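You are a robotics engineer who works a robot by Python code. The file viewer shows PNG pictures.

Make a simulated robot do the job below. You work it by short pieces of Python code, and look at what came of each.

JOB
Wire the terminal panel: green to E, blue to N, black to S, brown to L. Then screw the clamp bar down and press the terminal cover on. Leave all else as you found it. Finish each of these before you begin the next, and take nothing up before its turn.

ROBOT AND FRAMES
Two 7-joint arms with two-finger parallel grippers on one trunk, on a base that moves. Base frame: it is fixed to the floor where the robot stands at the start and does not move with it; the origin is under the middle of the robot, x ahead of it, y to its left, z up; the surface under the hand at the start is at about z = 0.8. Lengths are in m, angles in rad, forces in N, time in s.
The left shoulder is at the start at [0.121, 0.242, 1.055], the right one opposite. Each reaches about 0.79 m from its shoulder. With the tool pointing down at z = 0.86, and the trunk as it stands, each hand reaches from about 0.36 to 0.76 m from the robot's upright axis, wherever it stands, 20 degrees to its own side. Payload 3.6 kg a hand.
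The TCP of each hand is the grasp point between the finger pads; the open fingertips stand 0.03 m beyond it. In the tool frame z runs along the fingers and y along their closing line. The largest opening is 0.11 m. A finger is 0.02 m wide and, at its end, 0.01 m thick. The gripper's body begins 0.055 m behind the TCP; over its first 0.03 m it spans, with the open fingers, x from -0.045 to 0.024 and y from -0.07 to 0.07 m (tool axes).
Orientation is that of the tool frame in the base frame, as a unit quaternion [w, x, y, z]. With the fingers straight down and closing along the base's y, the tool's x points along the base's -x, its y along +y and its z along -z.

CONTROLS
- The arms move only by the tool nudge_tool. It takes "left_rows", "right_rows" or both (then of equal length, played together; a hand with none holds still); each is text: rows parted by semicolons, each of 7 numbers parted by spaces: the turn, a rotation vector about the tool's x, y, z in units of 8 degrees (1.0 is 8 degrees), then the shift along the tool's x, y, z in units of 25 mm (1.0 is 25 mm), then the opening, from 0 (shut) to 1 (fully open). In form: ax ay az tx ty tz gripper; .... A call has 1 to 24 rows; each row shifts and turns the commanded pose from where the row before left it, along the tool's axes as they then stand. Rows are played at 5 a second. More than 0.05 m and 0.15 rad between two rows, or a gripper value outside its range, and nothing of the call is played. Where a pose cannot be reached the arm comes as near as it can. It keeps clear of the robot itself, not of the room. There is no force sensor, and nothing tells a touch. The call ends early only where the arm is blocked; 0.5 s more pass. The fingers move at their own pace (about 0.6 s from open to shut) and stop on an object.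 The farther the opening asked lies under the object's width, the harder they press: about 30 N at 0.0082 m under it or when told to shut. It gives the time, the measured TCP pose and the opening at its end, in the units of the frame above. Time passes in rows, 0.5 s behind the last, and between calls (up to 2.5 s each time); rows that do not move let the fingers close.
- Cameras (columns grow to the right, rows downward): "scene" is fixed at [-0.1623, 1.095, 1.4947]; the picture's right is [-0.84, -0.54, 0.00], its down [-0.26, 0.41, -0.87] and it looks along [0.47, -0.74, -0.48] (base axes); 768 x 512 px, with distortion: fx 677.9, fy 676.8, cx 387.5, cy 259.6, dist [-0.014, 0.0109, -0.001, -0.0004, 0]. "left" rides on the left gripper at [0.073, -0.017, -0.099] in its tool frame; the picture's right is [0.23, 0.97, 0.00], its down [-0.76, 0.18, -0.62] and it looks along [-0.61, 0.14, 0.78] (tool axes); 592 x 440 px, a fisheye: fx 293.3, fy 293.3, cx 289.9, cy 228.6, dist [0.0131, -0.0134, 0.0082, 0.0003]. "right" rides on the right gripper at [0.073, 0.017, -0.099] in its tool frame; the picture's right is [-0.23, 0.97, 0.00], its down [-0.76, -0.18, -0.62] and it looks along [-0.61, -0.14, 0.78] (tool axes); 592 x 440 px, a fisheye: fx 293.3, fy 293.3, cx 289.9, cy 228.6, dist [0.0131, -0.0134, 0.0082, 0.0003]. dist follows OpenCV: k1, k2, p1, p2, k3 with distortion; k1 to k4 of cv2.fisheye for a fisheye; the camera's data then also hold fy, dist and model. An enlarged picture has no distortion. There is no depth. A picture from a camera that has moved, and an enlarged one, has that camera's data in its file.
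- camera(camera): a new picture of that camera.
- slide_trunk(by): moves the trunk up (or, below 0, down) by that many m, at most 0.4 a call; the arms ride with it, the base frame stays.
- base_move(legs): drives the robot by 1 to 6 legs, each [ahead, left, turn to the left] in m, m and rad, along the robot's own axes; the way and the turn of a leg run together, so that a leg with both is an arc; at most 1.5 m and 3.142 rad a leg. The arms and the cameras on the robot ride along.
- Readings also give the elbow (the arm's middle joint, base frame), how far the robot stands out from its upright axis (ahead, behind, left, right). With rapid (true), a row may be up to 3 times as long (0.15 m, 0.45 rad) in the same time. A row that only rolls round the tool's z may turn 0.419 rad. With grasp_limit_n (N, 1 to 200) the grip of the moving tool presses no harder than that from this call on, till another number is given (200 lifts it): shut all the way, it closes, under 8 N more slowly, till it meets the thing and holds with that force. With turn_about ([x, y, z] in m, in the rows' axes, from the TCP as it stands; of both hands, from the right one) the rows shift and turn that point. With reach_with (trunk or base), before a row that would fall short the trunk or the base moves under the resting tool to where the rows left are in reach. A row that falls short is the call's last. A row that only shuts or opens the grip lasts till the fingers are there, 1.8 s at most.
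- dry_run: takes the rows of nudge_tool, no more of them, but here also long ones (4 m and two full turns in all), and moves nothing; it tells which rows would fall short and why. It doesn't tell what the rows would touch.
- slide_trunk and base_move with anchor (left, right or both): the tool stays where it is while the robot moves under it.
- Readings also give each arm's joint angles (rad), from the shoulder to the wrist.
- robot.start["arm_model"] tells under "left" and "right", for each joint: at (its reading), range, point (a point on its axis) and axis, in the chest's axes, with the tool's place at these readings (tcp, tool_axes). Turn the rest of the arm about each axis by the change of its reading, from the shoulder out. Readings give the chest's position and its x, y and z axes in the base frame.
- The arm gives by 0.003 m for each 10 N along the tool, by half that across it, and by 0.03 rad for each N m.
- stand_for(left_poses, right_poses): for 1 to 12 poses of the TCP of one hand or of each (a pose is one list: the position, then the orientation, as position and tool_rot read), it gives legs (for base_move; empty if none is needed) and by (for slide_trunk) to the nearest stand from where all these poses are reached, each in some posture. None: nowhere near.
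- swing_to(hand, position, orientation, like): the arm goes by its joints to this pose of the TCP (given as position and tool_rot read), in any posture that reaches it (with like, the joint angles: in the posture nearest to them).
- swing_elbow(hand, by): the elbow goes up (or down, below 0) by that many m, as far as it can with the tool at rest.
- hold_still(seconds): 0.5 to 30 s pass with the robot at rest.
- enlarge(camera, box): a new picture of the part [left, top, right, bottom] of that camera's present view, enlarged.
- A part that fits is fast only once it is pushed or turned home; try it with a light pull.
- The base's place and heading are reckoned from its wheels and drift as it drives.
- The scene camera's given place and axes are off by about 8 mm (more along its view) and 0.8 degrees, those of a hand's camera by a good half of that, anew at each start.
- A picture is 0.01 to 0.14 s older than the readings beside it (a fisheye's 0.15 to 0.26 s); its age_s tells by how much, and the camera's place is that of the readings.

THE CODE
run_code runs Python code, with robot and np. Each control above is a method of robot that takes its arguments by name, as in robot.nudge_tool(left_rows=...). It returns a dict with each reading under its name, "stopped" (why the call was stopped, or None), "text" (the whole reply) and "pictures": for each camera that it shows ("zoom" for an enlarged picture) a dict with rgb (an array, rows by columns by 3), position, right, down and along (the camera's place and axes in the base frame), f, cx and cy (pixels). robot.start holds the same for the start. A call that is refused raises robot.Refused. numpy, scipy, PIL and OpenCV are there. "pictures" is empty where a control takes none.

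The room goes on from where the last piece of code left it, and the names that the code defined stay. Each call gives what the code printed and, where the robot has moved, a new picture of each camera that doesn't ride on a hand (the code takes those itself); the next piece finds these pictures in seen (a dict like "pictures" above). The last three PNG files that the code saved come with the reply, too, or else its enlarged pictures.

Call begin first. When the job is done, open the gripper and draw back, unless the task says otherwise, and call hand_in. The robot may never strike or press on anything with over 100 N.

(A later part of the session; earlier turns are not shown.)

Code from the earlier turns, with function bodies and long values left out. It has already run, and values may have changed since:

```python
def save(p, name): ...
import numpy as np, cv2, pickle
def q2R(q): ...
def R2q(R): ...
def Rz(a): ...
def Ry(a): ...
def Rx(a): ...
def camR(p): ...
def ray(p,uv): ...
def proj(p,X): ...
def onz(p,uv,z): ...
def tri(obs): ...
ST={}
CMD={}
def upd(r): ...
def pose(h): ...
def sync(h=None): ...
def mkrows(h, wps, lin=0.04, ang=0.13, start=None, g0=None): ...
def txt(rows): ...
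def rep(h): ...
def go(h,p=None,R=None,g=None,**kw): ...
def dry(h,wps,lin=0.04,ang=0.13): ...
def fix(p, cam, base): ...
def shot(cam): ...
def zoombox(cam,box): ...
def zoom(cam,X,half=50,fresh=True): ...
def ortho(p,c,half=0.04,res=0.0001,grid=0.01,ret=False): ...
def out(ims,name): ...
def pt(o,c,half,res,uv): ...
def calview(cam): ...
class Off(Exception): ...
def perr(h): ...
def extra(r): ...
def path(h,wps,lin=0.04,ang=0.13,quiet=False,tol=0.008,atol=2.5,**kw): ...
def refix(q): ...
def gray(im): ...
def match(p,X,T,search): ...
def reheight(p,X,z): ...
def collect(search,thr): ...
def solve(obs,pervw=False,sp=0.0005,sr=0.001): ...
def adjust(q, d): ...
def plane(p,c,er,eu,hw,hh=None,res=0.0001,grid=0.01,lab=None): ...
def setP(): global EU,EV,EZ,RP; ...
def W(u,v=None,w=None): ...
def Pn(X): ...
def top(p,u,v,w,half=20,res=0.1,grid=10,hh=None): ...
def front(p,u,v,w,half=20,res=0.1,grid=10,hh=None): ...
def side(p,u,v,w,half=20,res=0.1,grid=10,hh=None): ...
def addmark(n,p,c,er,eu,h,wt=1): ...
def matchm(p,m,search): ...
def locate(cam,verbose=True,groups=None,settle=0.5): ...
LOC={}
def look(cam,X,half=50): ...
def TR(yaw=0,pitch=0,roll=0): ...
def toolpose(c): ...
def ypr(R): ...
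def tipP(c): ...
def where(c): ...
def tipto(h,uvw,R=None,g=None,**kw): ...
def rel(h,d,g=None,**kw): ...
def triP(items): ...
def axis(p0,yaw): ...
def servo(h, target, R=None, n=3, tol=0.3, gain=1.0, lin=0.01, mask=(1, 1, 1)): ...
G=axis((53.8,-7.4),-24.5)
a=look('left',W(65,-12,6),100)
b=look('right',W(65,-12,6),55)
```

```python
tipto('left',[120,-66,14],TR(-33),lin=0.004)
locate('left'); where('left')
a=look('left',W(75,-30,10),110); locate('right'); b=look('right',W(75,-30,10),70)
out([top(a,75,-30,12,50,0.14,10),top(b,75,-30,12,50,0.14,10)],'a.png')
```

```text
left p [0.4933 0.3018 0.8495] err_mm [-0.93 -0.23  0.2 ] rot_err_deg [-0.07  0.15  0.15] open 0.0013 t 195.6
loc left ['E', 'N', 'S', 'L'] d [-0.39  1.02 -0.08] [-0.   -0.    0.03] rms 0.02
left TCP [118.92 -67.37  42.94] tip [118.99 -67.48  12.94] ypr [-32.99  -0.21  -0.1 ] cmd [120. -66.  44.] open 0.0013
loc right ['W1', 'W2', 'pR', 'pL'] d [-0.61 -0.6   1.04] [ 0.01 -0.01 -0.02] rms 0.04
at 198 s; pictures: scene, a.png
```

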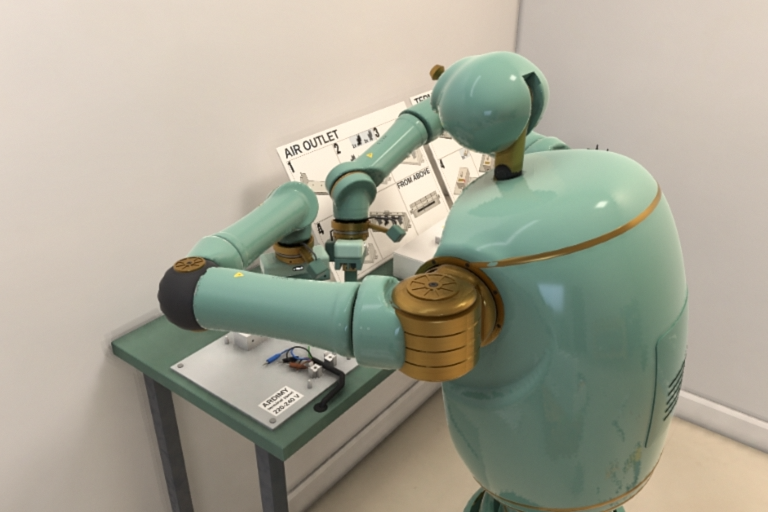

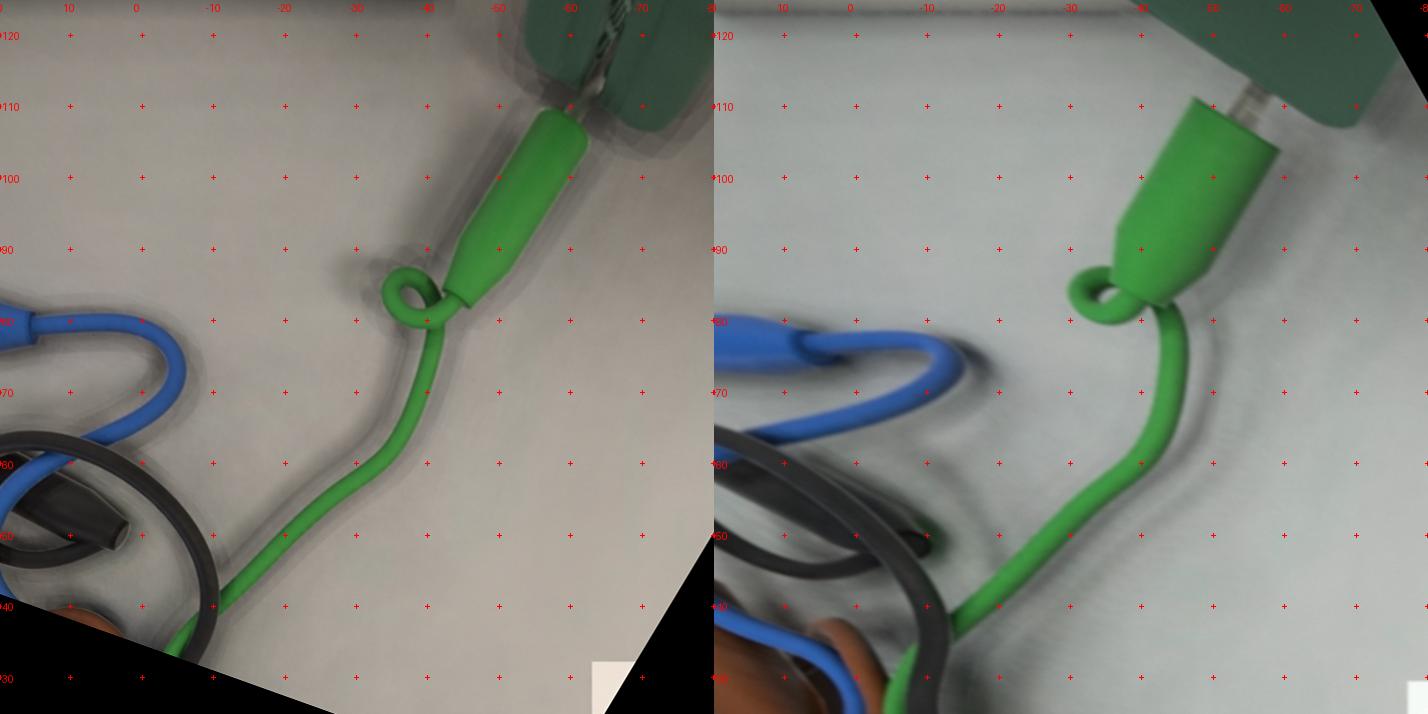

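```python
go('right',W(60,-215,70),TR(35,0,15))
def about(h,pivot,dyaw,dz=0,step=7):
    p,R=CMD[h]; c=W(pivot); n=int(np.ceil(abs(dyaw)/step)); wp=[]
    for i in range(1,n+1):
        Q=Rz(dyaw*i/n); wp.append((c+Q@(p-c)+[0,0,dz*1e-3*i/n],Q@R,None))
    return wp
path('left',about('left',(83,-40,0),-45,14))
locate('left'); where('left')
a=look('left',W(75,-35,20),110); locate('right'); b=look('right',W(75,-30,20),70)
out([top(a,75,-35,25,50,0.14,10),top(b,75,-35,25,50,0.14,10)],'a.png')
```

```text
right p [0.4172 0.1595 0.8749] err_mm [-1.66 -0.68 -0.4 ] rot_err_deg [0.06 0.04 0.13] open 0.0001 t 201.0
left p [0.4631 0.2858 0.8643] err_mm [-0.12 -0.86  1.  ] rot_err_deg [-0.   -0.    0.21] open 0.0013 t 202.9
loc left ['W1', 'W2', 'E', 'N', 'S', 'L'] d [-1.39  0.11  0.24] [-0.01 -0.03 -0.01] rms 0.01
left TCP [ 90.15 -85.74  57.47] tip [ 90.21 -85.76  27.47] ypr [-77.74  -0.05   0.09] cmd [ 90.78 -84.55  58.  ] open 0.0013
loc right ['W1', 'W2', 'pL'] d [-0.17 -0.5   0.51] [ 0.01 -0.02 -0.02] rms 0.03
at 205 s; pictures: scene, a.png
```

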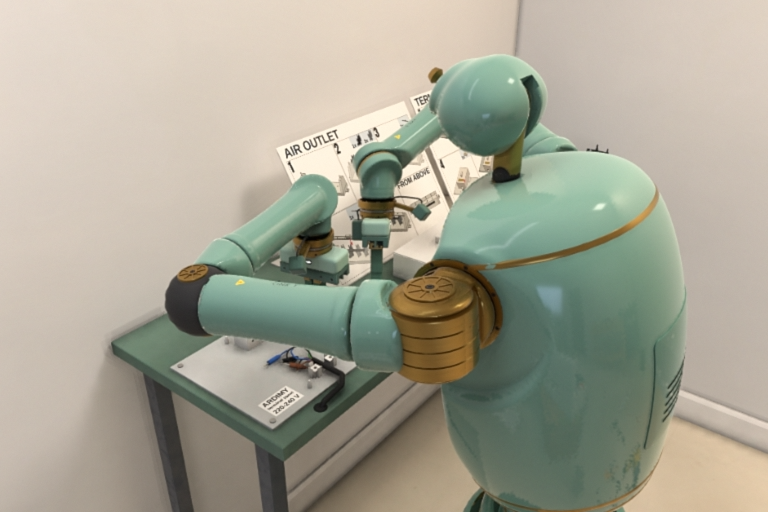

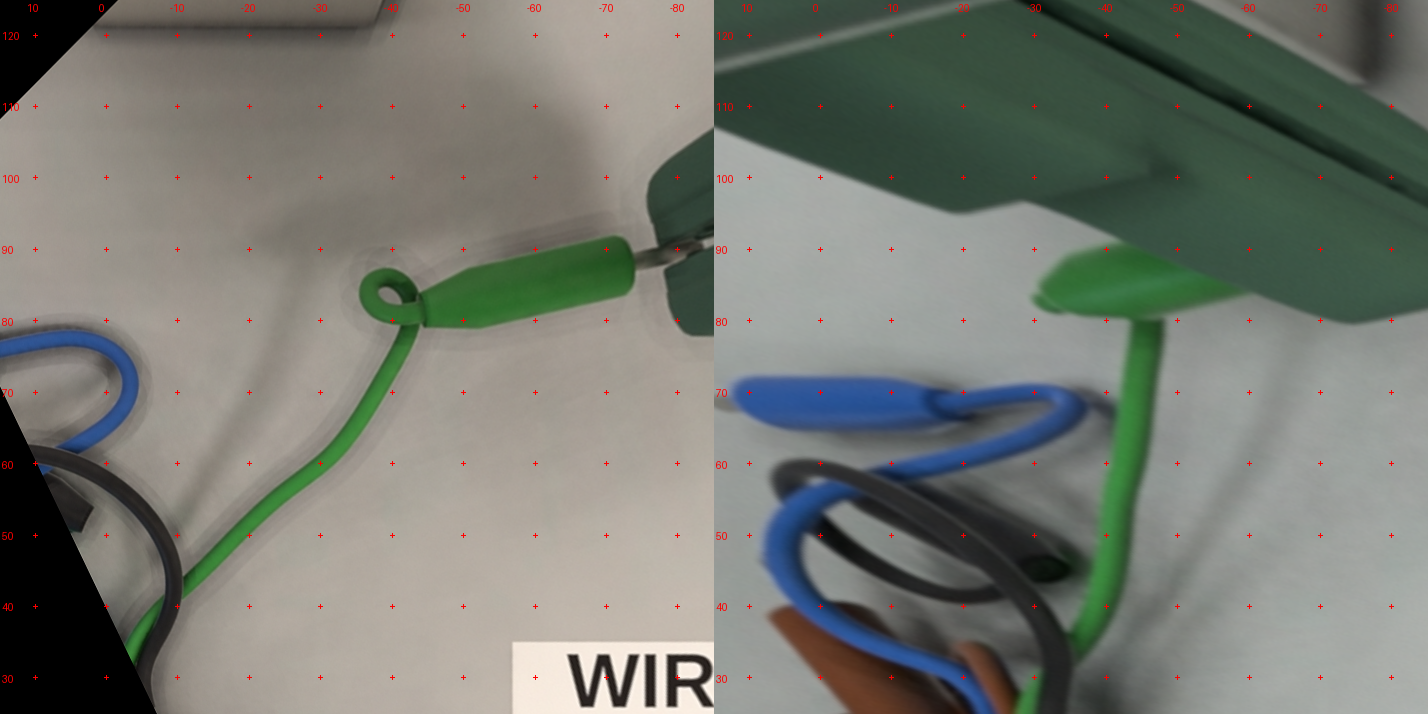

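```python
go('right',W(50,-310,130),TR(20,0,0))
path('left',about('left',(82,-42,0),-60,8))
locate('left'); where('left')
a=look('left',W(75,-40,30),110)
path('left',about('left',(82,-42,0),-50,3))
locate('left'); where('left')
b=look('left',W(75,-40,30),110)
out([top(a,70,-40,32,50,0.14,10),top(b,70,-40,32,50,0.14,10)],'a.png')
print(ST['text'])
```

```text
right p [0.3966 0.0655 0.9332] err_mm [-2.31 -1.27 -2.1 ] rot_err_deg [0.23 0.03 0.19] open 0.0001 t 208.6
left p [0.4238 0.3042 0.8719] err_mm [ 0.15 -0.41  0.6 ] rot_err_deg [0.07 0.14 0.16] open 0.0013 t 210.9
loc left ['A1', 'A2', 'pR', 'pL'] d [-0.21  0.52 -0.51] [ 0.02  0.   -0.21] rms 0.07
left TCP [ 47.69 -72.11  65.52] tip [ 47.51 -72.08  35.53] ypr [-137.48   -0.22   -0.29] cmd [ 49.54 -70.88  66.  ] open 0.0013
left p [0.4165 0.3401 0.8751] err_mm [-0.39 -0.6   0.8 ] rot_err_deg [-0.03 -0.23 -0.2 ] open 0.0013 t 214.2
loc left ['W1', 'W2', 'A1', 'A2', 'pL'] d [-0.12  0.11  0.63] [-0.   -0.    0.02] rms 0.02
left TCP [ 37.65 -37.18  68.78] tip [ 37.68 -37.13  38.78] ypr [171.95   0.05  -0.1 ] cmd [ 39.02 -35.7   69.  ] open 0.0013
time_s: 214.7
left_position: [0.4171, 0.3398, 0.8752]
left_tool_rot: [-0.001, 0.993, -0.122, 0.001]
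left_opening: 0.0013
left_joint angles: [1.587, 0.435, -1.257, 2.135, 2.358, -2.382, -0.846]
left_elbow: [0.4071, 0.619, 0.9856]
right_position: [0.398, 0.0664, 0.9345]
right_tool_rot: [-0.001, -0.123, 0.992, 0.001]
right_opening: 0.0001
right_joint angles: [2.555, 0.888, -2.082, 2.342, -1.688, 1.585, -2.559]
right_elbow: [0.298, -0.1988, 1.1798]
trunk travel left (down, up): [-0.174, 0.589]
robot x, y, heading: [-0.0024, 0.2695, -0.002]
stands out: [0.518, 0.282, 0.413, 0.54]
chest position: [0.1019, 0.2701, 1.0598]
chest axes: [[0.9589, 0.0004, -0.2838], [-0.0004, 1.0, 0.0001], [0.2838, 0.0, 0.9589]]
at 215 s; pictures: scene, a.png
```

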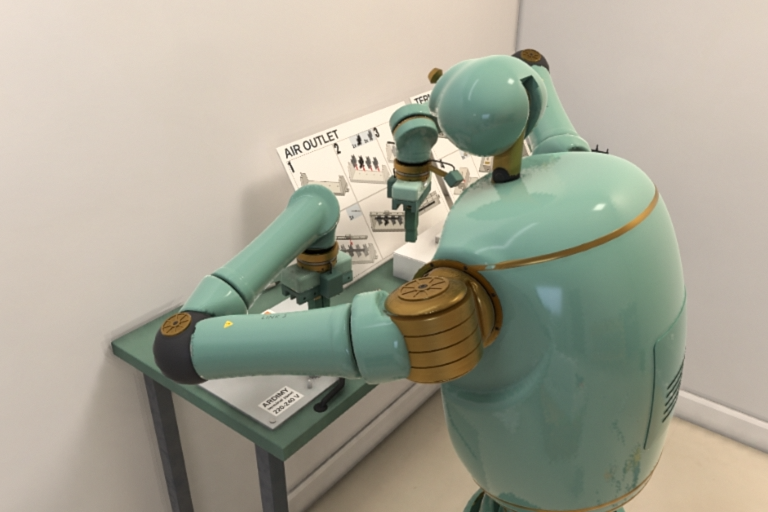

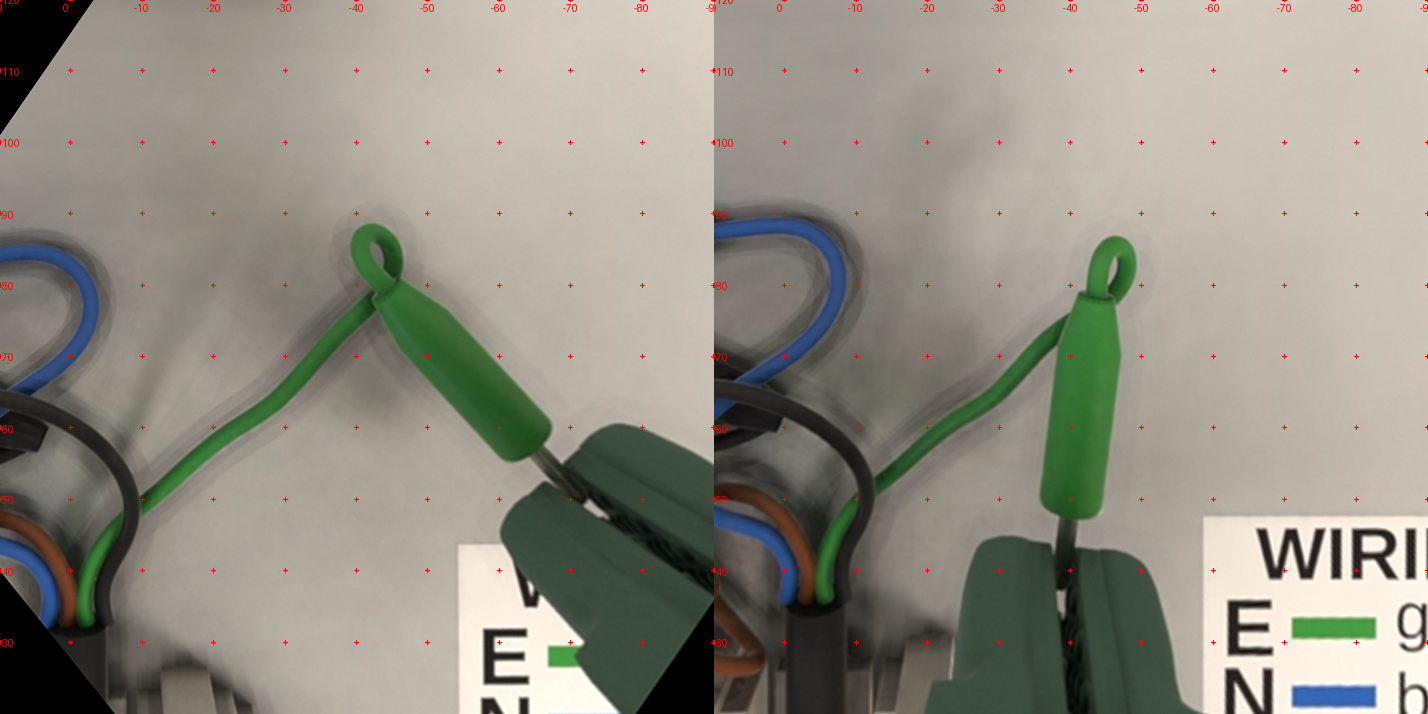

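```python
path('left',about('left',(83,-42,0),-70,0))
locate('left'); where('left')
a=look('left',W(75,-35,30),110)
path('left',about('left',(84,-42,0),-50,0))
locate('left'); where('left')
b=look('left',W(75,-35,30),110)
out([top(a,70,-30,35,50,0.14,10),top(b,70,-30,35,50,0.14,10)],'a.png')
print(ST['left_joint angles'])
```

```text
left p [0.4557 0.3746 0.8753] err_mm [0.22 0.6  1.  ] rot_err_deg [0.15 0.17 0.21] open 0.0013 t 220.1
loc left ['W1', 'W2', 'E', 'N', 'S', 'L', 'pR', 'pL'] d [-0.63  0.47  1.2 ] [-0.04 -0.02 -0.02] rms 0.03
left TCP [72.62  1.01 69.01] tip [72.52  1.12 39.01] ypr [102.28  -0.25   0.13] cmd [73.88  1.49 69.  ] open 0.0013
left p [0.4909 0.3644 0.8744] err_mm [-0.49  2.03  0.1 ] rot_err_deg [ 0.15 -0.06 -0.15] open 0.0013 t 223.4
loc left ['A1', 'A2', 'S', 'L', 'pR', 'pL'] d [ 0.46 -0.47  0.18] [-0.01  0.02  0.08] rms 0.03
left TCP [110.27  -6.88  68.89] tip [110.25  -6.73  38.89] ypr [51.88 -0.2   0.19] cmd [110.81  -6.29  69.  ] open 0.0013
[1.454, 0.407, -1.052, 1.887, 2.429, -2.677, -3.028]
at 224 s; pictures: scene, a.png
```

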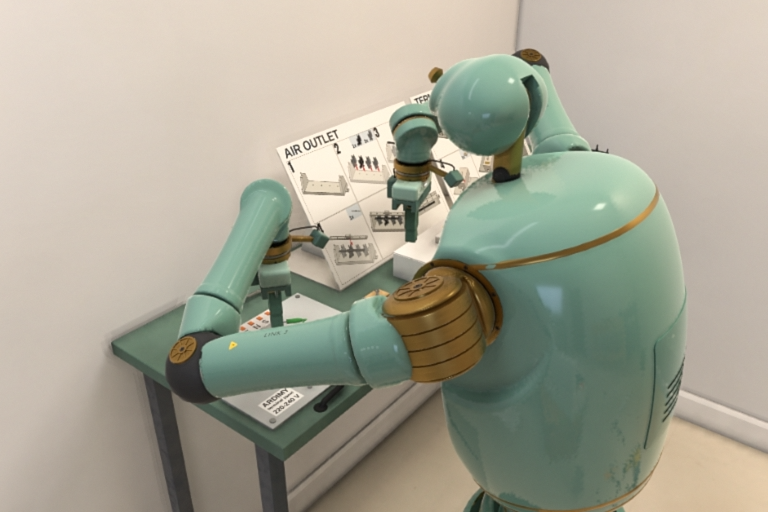

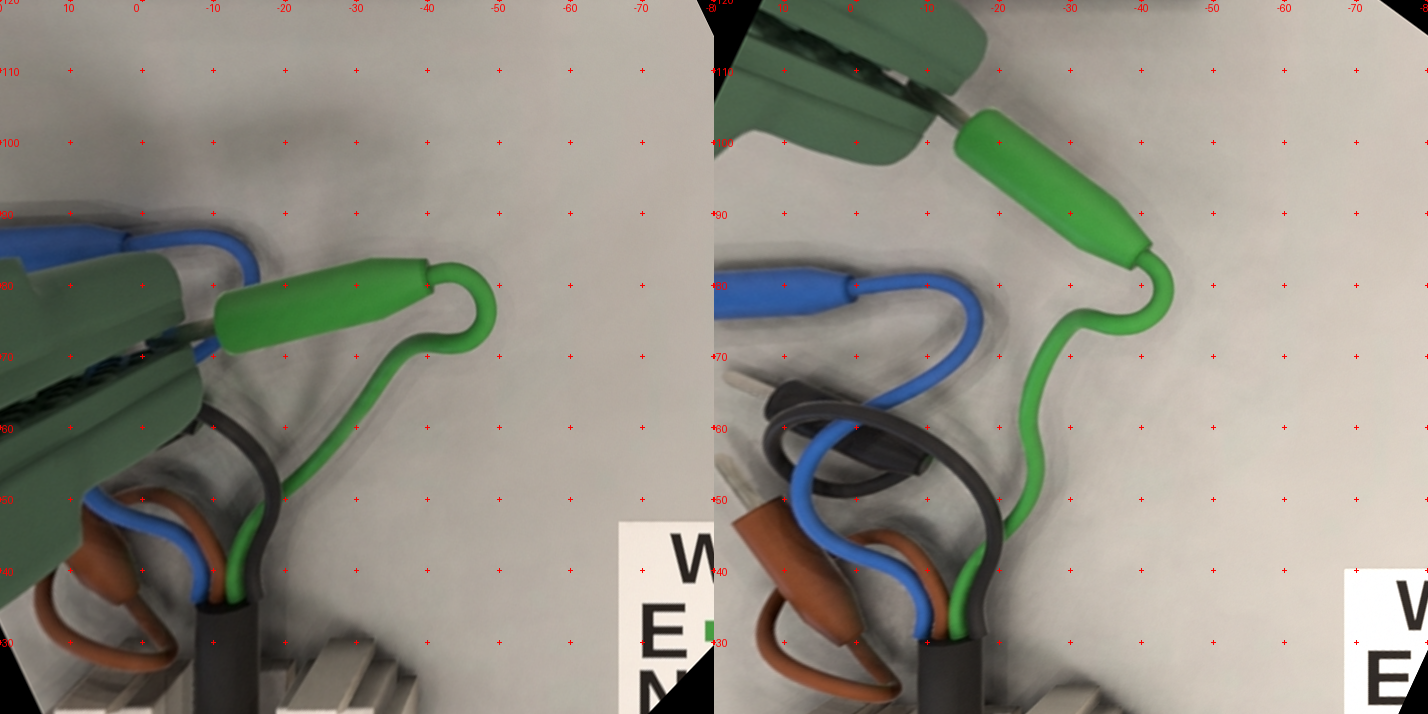

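```python
tipto('left',[110,-22,30],TR(54),lin=0.006)
tipto('left',[111,-24,3],TR(54),lin=0.005)
locate('left'); where('left')
a=look('left',W(75,-35,5),110)
go('left',None,None,0.07); rel('left',[0,0,40],lin=0.01)
locate('left'); where('left')
b=look('left',W(75,-35,5),90)
out([top(a,75,-30,4,50,0.14,10),top(b,75,-30,4,50,0.14,10)],'a.png')
```

```text
left p [0.4876 0.3471 0.8659] err_mm [-1.33  0.26  0.6 ] rot_err_deg [-0.15  0.06 -0.05] open 0.0013 t 228.2
left p [0.4903 0.3448 0.8383] err_mm [0.59 0.06 0.  ] rot_err_deg [-0.15  0.06 -0.05] open 0.0013 t 229.8
loc left ['A1', 'A2', 'L', 'pR', 'pL'] d [-0.02 -0.33  0.66] [-0.02  0.    0.04] rms 0.02
left TCP [111.05 -23.76  32.53] tip [111.07 -23.83   2.53] ypr [53.95  0.09 -0.11] cmd [111. -24.  33.] open 0.0013
left p [0.4884 0.3426 0.8393] err_mm [-1.31 -2.14  1.  ] rot_err_deg [-0.15  0.06 -0.05] open 0.0069 t 231.6
left p [0.4898 0.3445 0.8795] err_mm [ 0.09 -0.24  1.2 ] rot_err_deg [-0.15  0.06 -0.05] open 0.0069 t 233.0
loc left ['A1', 'A2', 'L', 'pR', 'pL'] d [ 0.62 -0.59 -0.69] [ 0.    0.03 -0.01] rms 0.01
left TCP [110.45 -24.58  73.06] tip [110.45 -24.64  43.06] ypr [53.93  0.07 -0.07] cmd [111. -24.  73.] open 0.0069
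at 234 s; pictures: scene, a.png
```

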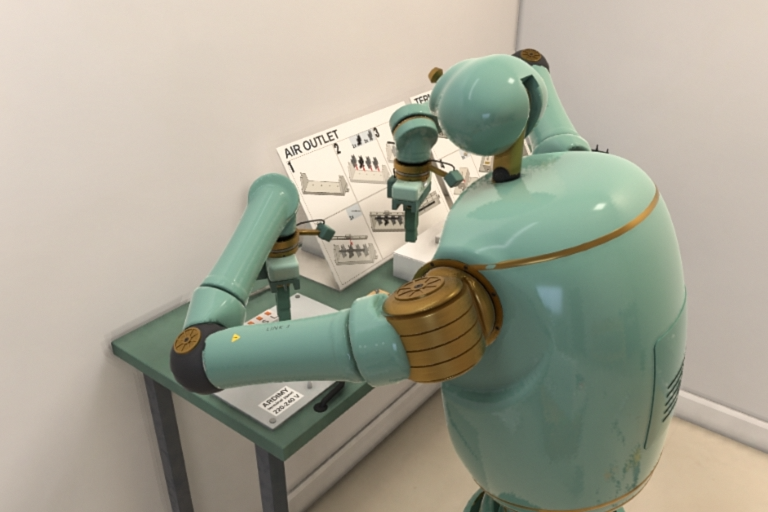

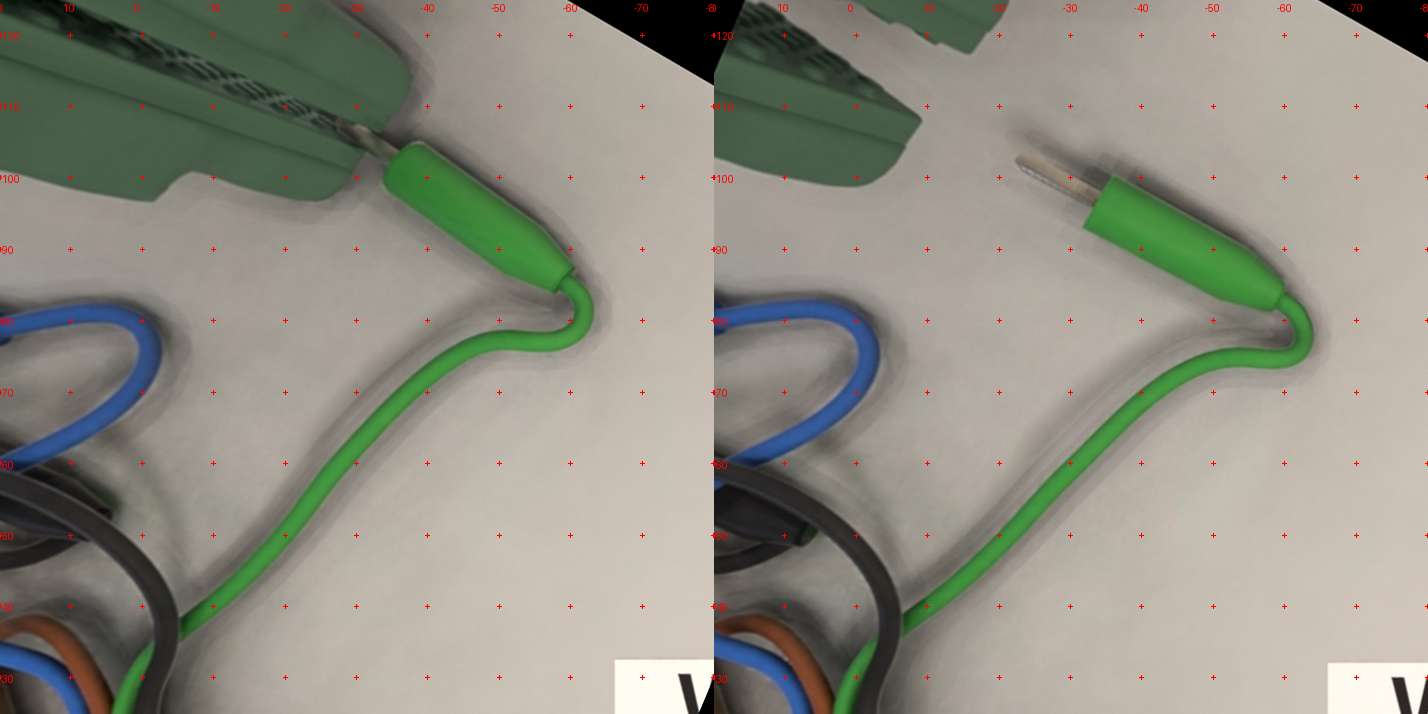

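```python
rel('left',[-20,0,40])
def spin(h,dyaw,**kw):
    p,R=CMD[h]; n=int(np.ceil(abs(dyaw)/20))
    return path(h,[(p,Rz(dyaw*i/n)@R,None) for i in range(1,n+1)],ang=0.4,**kw)
spin('left',360); print(ST['left_joint angles'])
s=shot('right'); out([top(s,120,-260,-4,300,0.6,50)],'a.png')
s=shot('left'); out([top(s,150,0,-4,250,0.5,50)],'b.png')
```

```text
left p [0.4683 0.3462 0.9183] err_mm [-1.52 -0.65  0.  ] rot_err_deg [ 0.26 -0.01  0.21] open 0.0069 t 237.3
left p [0.4684 0.3462 0.9183] err_mm [-1.42 -0.65  0.  ] rot_err_deg [0.31 0.14 0.31] open 0.0069 t 241.4
[2.527, 0.318, -2.187, 1.927, 2.466, -1.264, 2.456]
at 242 s; pictures: scene, a.png, b.png
```

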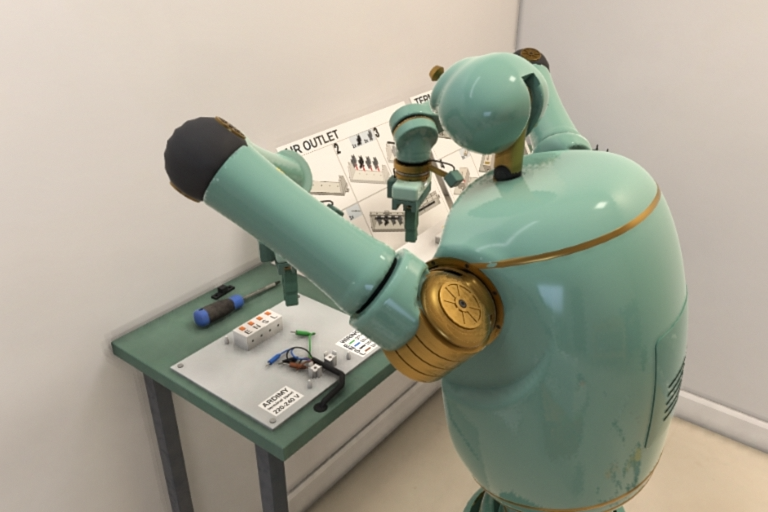

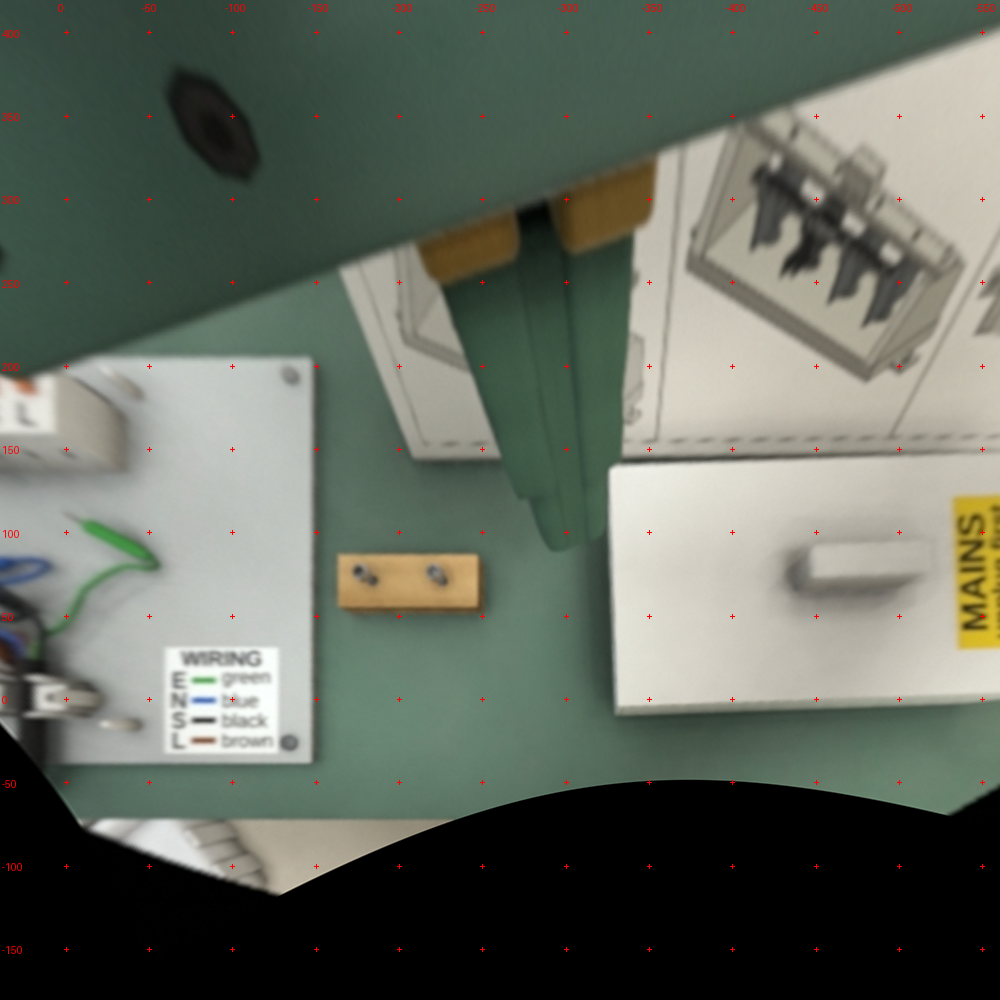

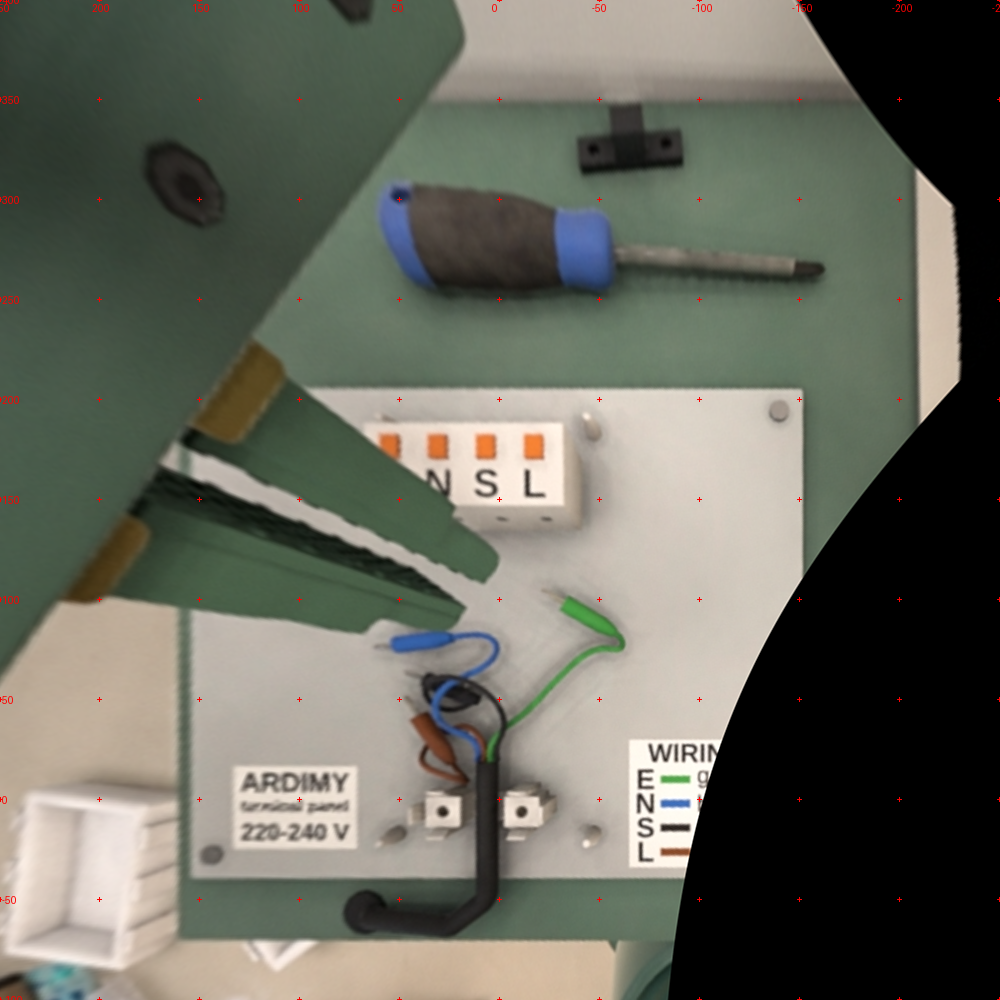

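```python
go('right',W(95,-200,70),TR(35,0,15))
G=axis((96.5,-34),62)
tipto('left',G(-13,0,28),TR(62),0.115)
locate('left'); where('left'); locate('right')
a=look('left',W(90,-45,4),60); b=look('right',W(90,-45,4),50)
out([top(a,90,-45,4,28,0.08,5),top(b,90,-45,4,28,0.08,5)],'a.png'); out([LOC['left'],LOC['right']],'b.png')
```

```text
right p [0.4552 0.1711 0.8729] err_mm [-0.05 -0.31 -2.4 ] rot_err_deg [-0.13 -0.11  0.02] open 0.0001 t 245.9
left p [0.4674 0.3255 0.863 ] err_mm [ 0.44 -0.06 -0.3 ] rot_err_deg [ 0.1   0.05 -0.  ] open 0.0129 t 247.2
loc left ['W1', 'W2', 'A1', 'A2', 'L', 'pR', 'pL'] d [-0.01 -0.46 -0.48] [-0.06  0.08 -0.  ] rms 0.02
left TCP [ 90.49 -46.55  56.95] tip [ 90.45 -46.48  26.95] ypr [61.97 -0.09  0.14] cmd [ 90.4  -45.48  58.  ] open 0.0129
loc right ['W1', 'W2', 'S', 'L', 'pL'] d [-1.29 -0.11 -0.46] [-0.02  0.   -0.09] rms 0.03
at 250 s; pictures: scene, a.png, b.png
```

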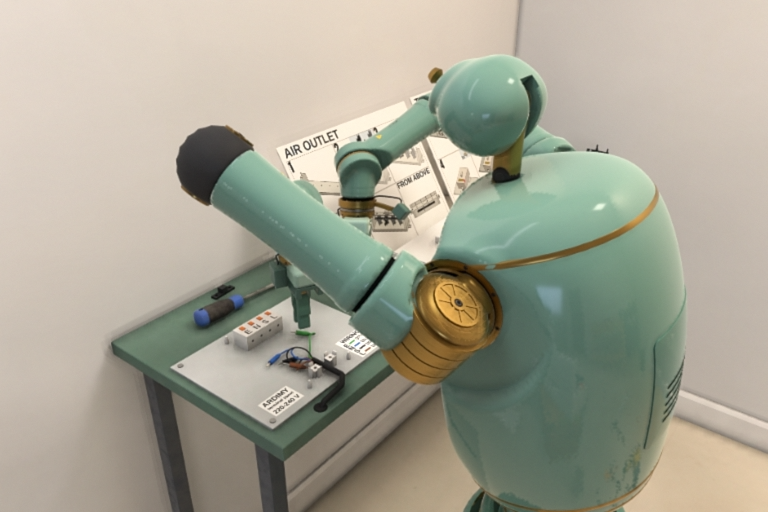

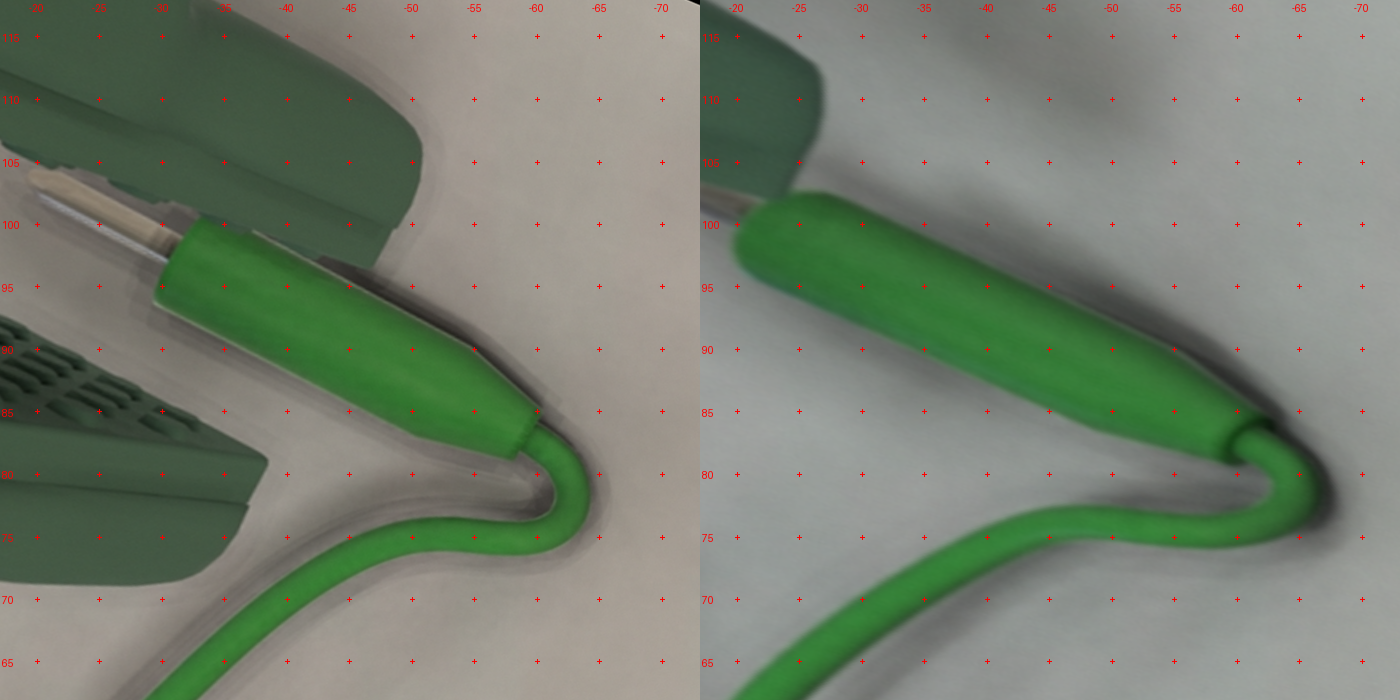

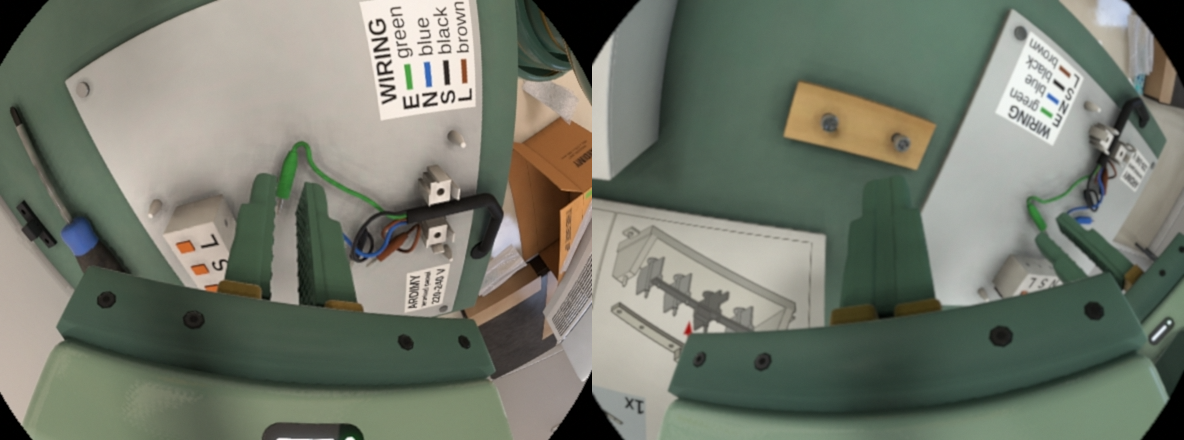

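```python
fr,e1=triP([(a,(97.3,-31.7,4)),(b,(99.2,-24.0,4))]); re,e2=triP([(a,(83.2,-59.2,4)),(b,(82.7,-60.7,4))])
print(fr,e1,re,e2,np.linalg.norm(fr-re))
def dirang(d): return np.degrees(np.arctan2(d[1],d[0])), -np.degrees(np.arctan2(d[2],np.hypot(d[0],d[1])))
print(dirang(fr-re))
go('right',W(80,-230,80),TR(35,0,15))
yaw,pit=dirang(fr-re); Rg=TR(yaw,pit); d=(fr-re)/np.linalg.norm(fr-re); zt=RP.T@Rg[:,2]
tgt=fr-13*d+4.0*zt; print(tgt)
tipto('left',tgt-15*zt,Rg,0.125)
locate('left'); where('left')
a=look('left',W(90,-45,8),60)
def inhand(cam,pic,plane_='top',c=(0,0,0),half=25,res=0.08,grid=5):
    # rectify onto a plane of the tool; coordinates: s forward of finger centre, n left, h above fingertip
    p,R=toolpose(cam); f,l,up=-R[:,0],R[:,1],-R[:,2]; o=p-up*0.03+(c[0]*f+c[1]*l+c[2]*up)*1e-3
    if plane_=='top': return plane(pic,o,-l,f,half*1e-3,None,res*1e-3,grid*1e-3,(c[1]*1e-3,c[0]*1e-3,-1,1))
    if plane_=='side': return plane(pic,o,f,up,half*1e-3,None,res*1e-3,grid*1e-3,(c[0]*1e-3,c[2]*1e-3,1,1))
    return plane(pic,o,-l,up,half*1e-3,None,res*1e-3,grid*1e-3,(c[1]*1e-3,c[2]*1e-3,-1,1))
def H2P(cam,c):
    p,R=toolpose(cam); return Pn(p+R[:,2]*0.03+(-c[0]*R[:,0]+c[1]*R[:,1]-c[2]*R[:,2])*1e-3)
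out(inhand('left',a,'top',(0,0,-11),28),'a.png')
```

```text
[ 95.73 -37.04  12.73] [0.04 0.04] [ 83.3  -58.39   2.14] [0.07 0.07] 26.878904367551893
(np.float64(59.79197568022364), np.float64(-23.20295252819592))
right p [0.4369 0.1411 0.8839] err_mm [-0.27 -2.06 -1.4 ] rot_err_deg [ 0.11 -0.15 -0.12] open 0.0001 t 252.7
[ 90.5112 -46.004    3.9317]
left p [0.4564 0.311  0.8511] err_mm [-0.13  0.28  0.51] rot_err_deg [-0.25 -0.1   0.23] open 0.0134 t 254.0
loc left ['W1', 'W2', 'A1', 'A2', 'L', 'pR', 'pL'] d [ 0.09 -0.42  0.5 ] [0.02 0.05 0.02] rms 0.06
left TCP [ 81.41 -61.42  44.87] tip [ 87.31 -51.26  17.27] ypr [ 59.93 -23.07  -0.04] cmd [ 81.59 -61.33  45.29] open 0.0134
at 255 s; pictures: scene, a.png
```

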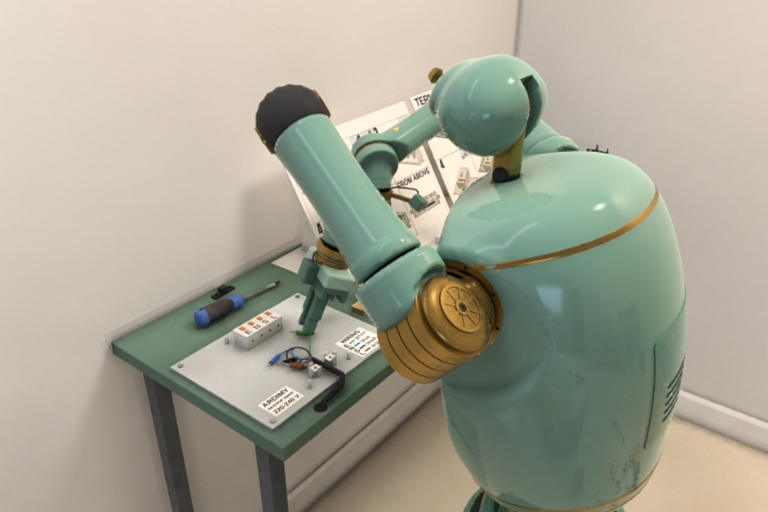

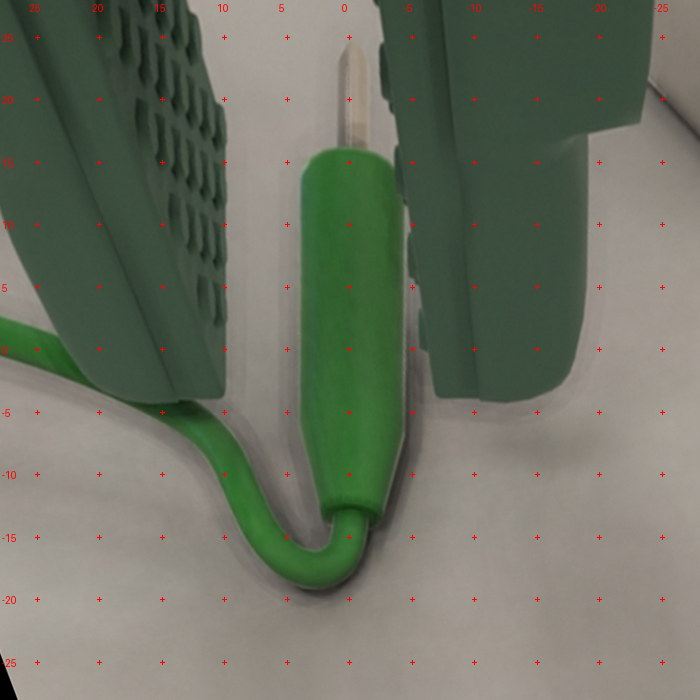

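```python
tgt=fr-13*d+3.2*zt
rel('left',tgt-tipP('left'),lin=0.003)
locate('left'); where('left')
a=look('left',W(H2P('left',(0,0,3))),60); i1=inhand('left',a,'top',(0,0,3.2),28)
go('left',None,None,0.0)
locate('left'); where('left')
a=look('left',W(H2P('left',(0,0,3))),60); i2=inhand('left',a,'top',(0,0,3.2),28)
out([i1,i2],'a.png')
```

```text
left p [0.4586 0.315  0.8379] err_mm [-1.48 -0.36 -0.09] rot_err_deg [-0.2   0.05  0.26] open 0.0134 t 258.9
loc left ['W1', 'W2'] d [-0.59 -0.69  1.03] [-0.   -0.   -0.01] rms 0.02
left TCP [ 83.87 -56.98  32.74] tip [ 89.8  -46.79   5.15] ypr [ 59.94 -23.13  -0.05] cmd [ 84.63 -56.35  32.69] open 0.0134
left p [0.4584 0.3148 0.8379] err_mm [-1.68 -0.56 -0.09] rot_err_deg [0.22 0.27 0.24] open 0.0069 t 260.7
loc left ['W1', 'W2', 'A1', 'A2', 'S', 'L', 'pL'] d [-0.63  0.34 -0.07] [-0.01 -0.04  0.09] rms 0.01
left TCP [ 83.38 -56.7   31.9 ] tip [ 89.12 -46.35   4.33] ypr [ 59.74 -23.23   0.49] cmd [ 84.63 -56.35  32.69] open 0.0069
at 262 s; pictures: scene, a.png
```

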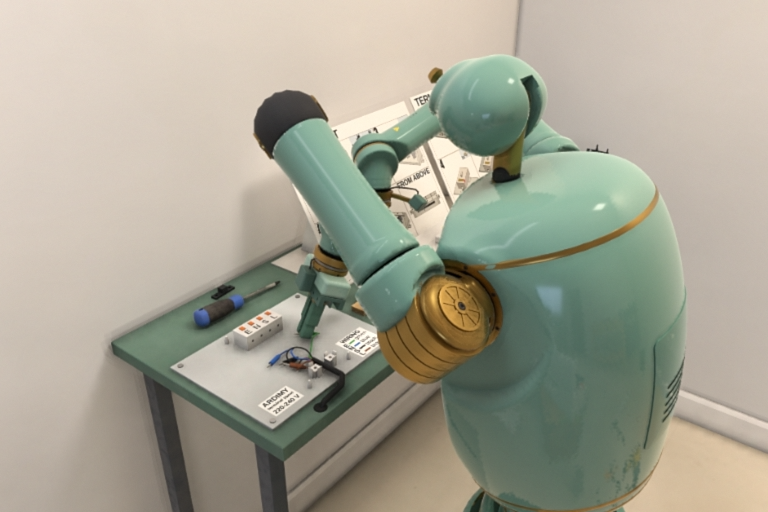

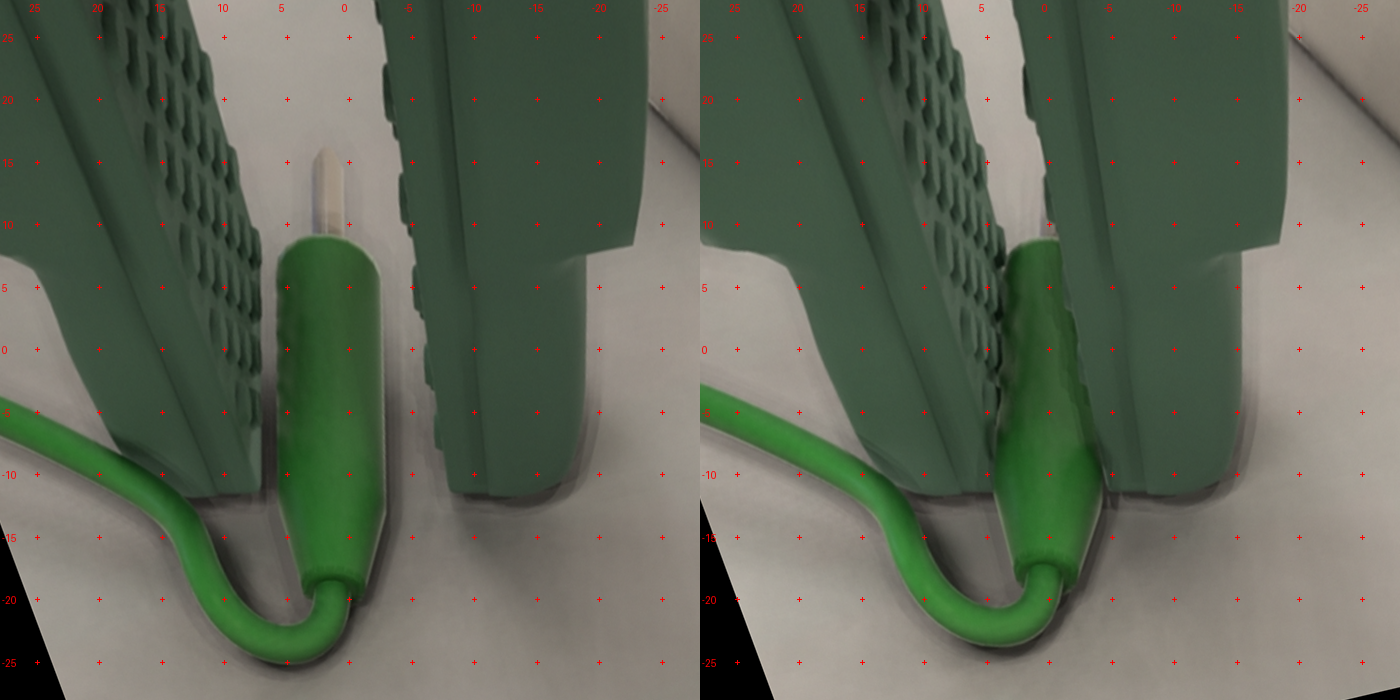

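```python
rel('left',[0,0,8],lin=0.004)
tipto('left',[100,-50,12],TR(20,-15),lin=0.006,ang=0.1)
tipto('left',[114,-52,10],TR(-22,-8),lin=0.006,ang=0.1)
locate('left'); where('left'); locate('right')
a=look('left',W(95,-42,10),90); b=look('right',W(H2P('left',(0,0,3))),50)
out([top(a,90,-40,12,40,0.11,10),inhand('left',b,'side',(0,0,3),35,0.1)],'a.png')
```

```text
left p [0.459  0.3158 0.8466] err_mm [-1.08  0.44  0.61] rot_err_deg [0.22 0.27 0.24] open 0.0069 t 265.1
left p [0.4674 0.3194 0.8476] err_mm [-1.1   1.22  1.32] rot_err_deg [0.08 0.07 0.31] open 0.0069 t 267.2
left p [0.4854 0.3186 0.8467] err_mm [-0.66  0.05  1.69] rot_err_deg [0.   0.08 0.09] open 0.0069 t 269.3
loc left ['E', 'N', 'S'] d [-0.47 -0.48 -0.06] [ 0.01 -0.    0.  ] rms 0.03
left TCP [109.66 -51.29  39.88] tip [113.58 -52.78  10.17] ypr [-21.96  -8.02   0.17] cmd [110.13 -50.44  39.71] open 0.0069
loc right ['W1', 'W2', 'pL'] d [-1.09 -1.04 -0.15] [ 0.01  0.01 -0.03] rms 0.02
at 271 s; pictures: scene, a.png
```

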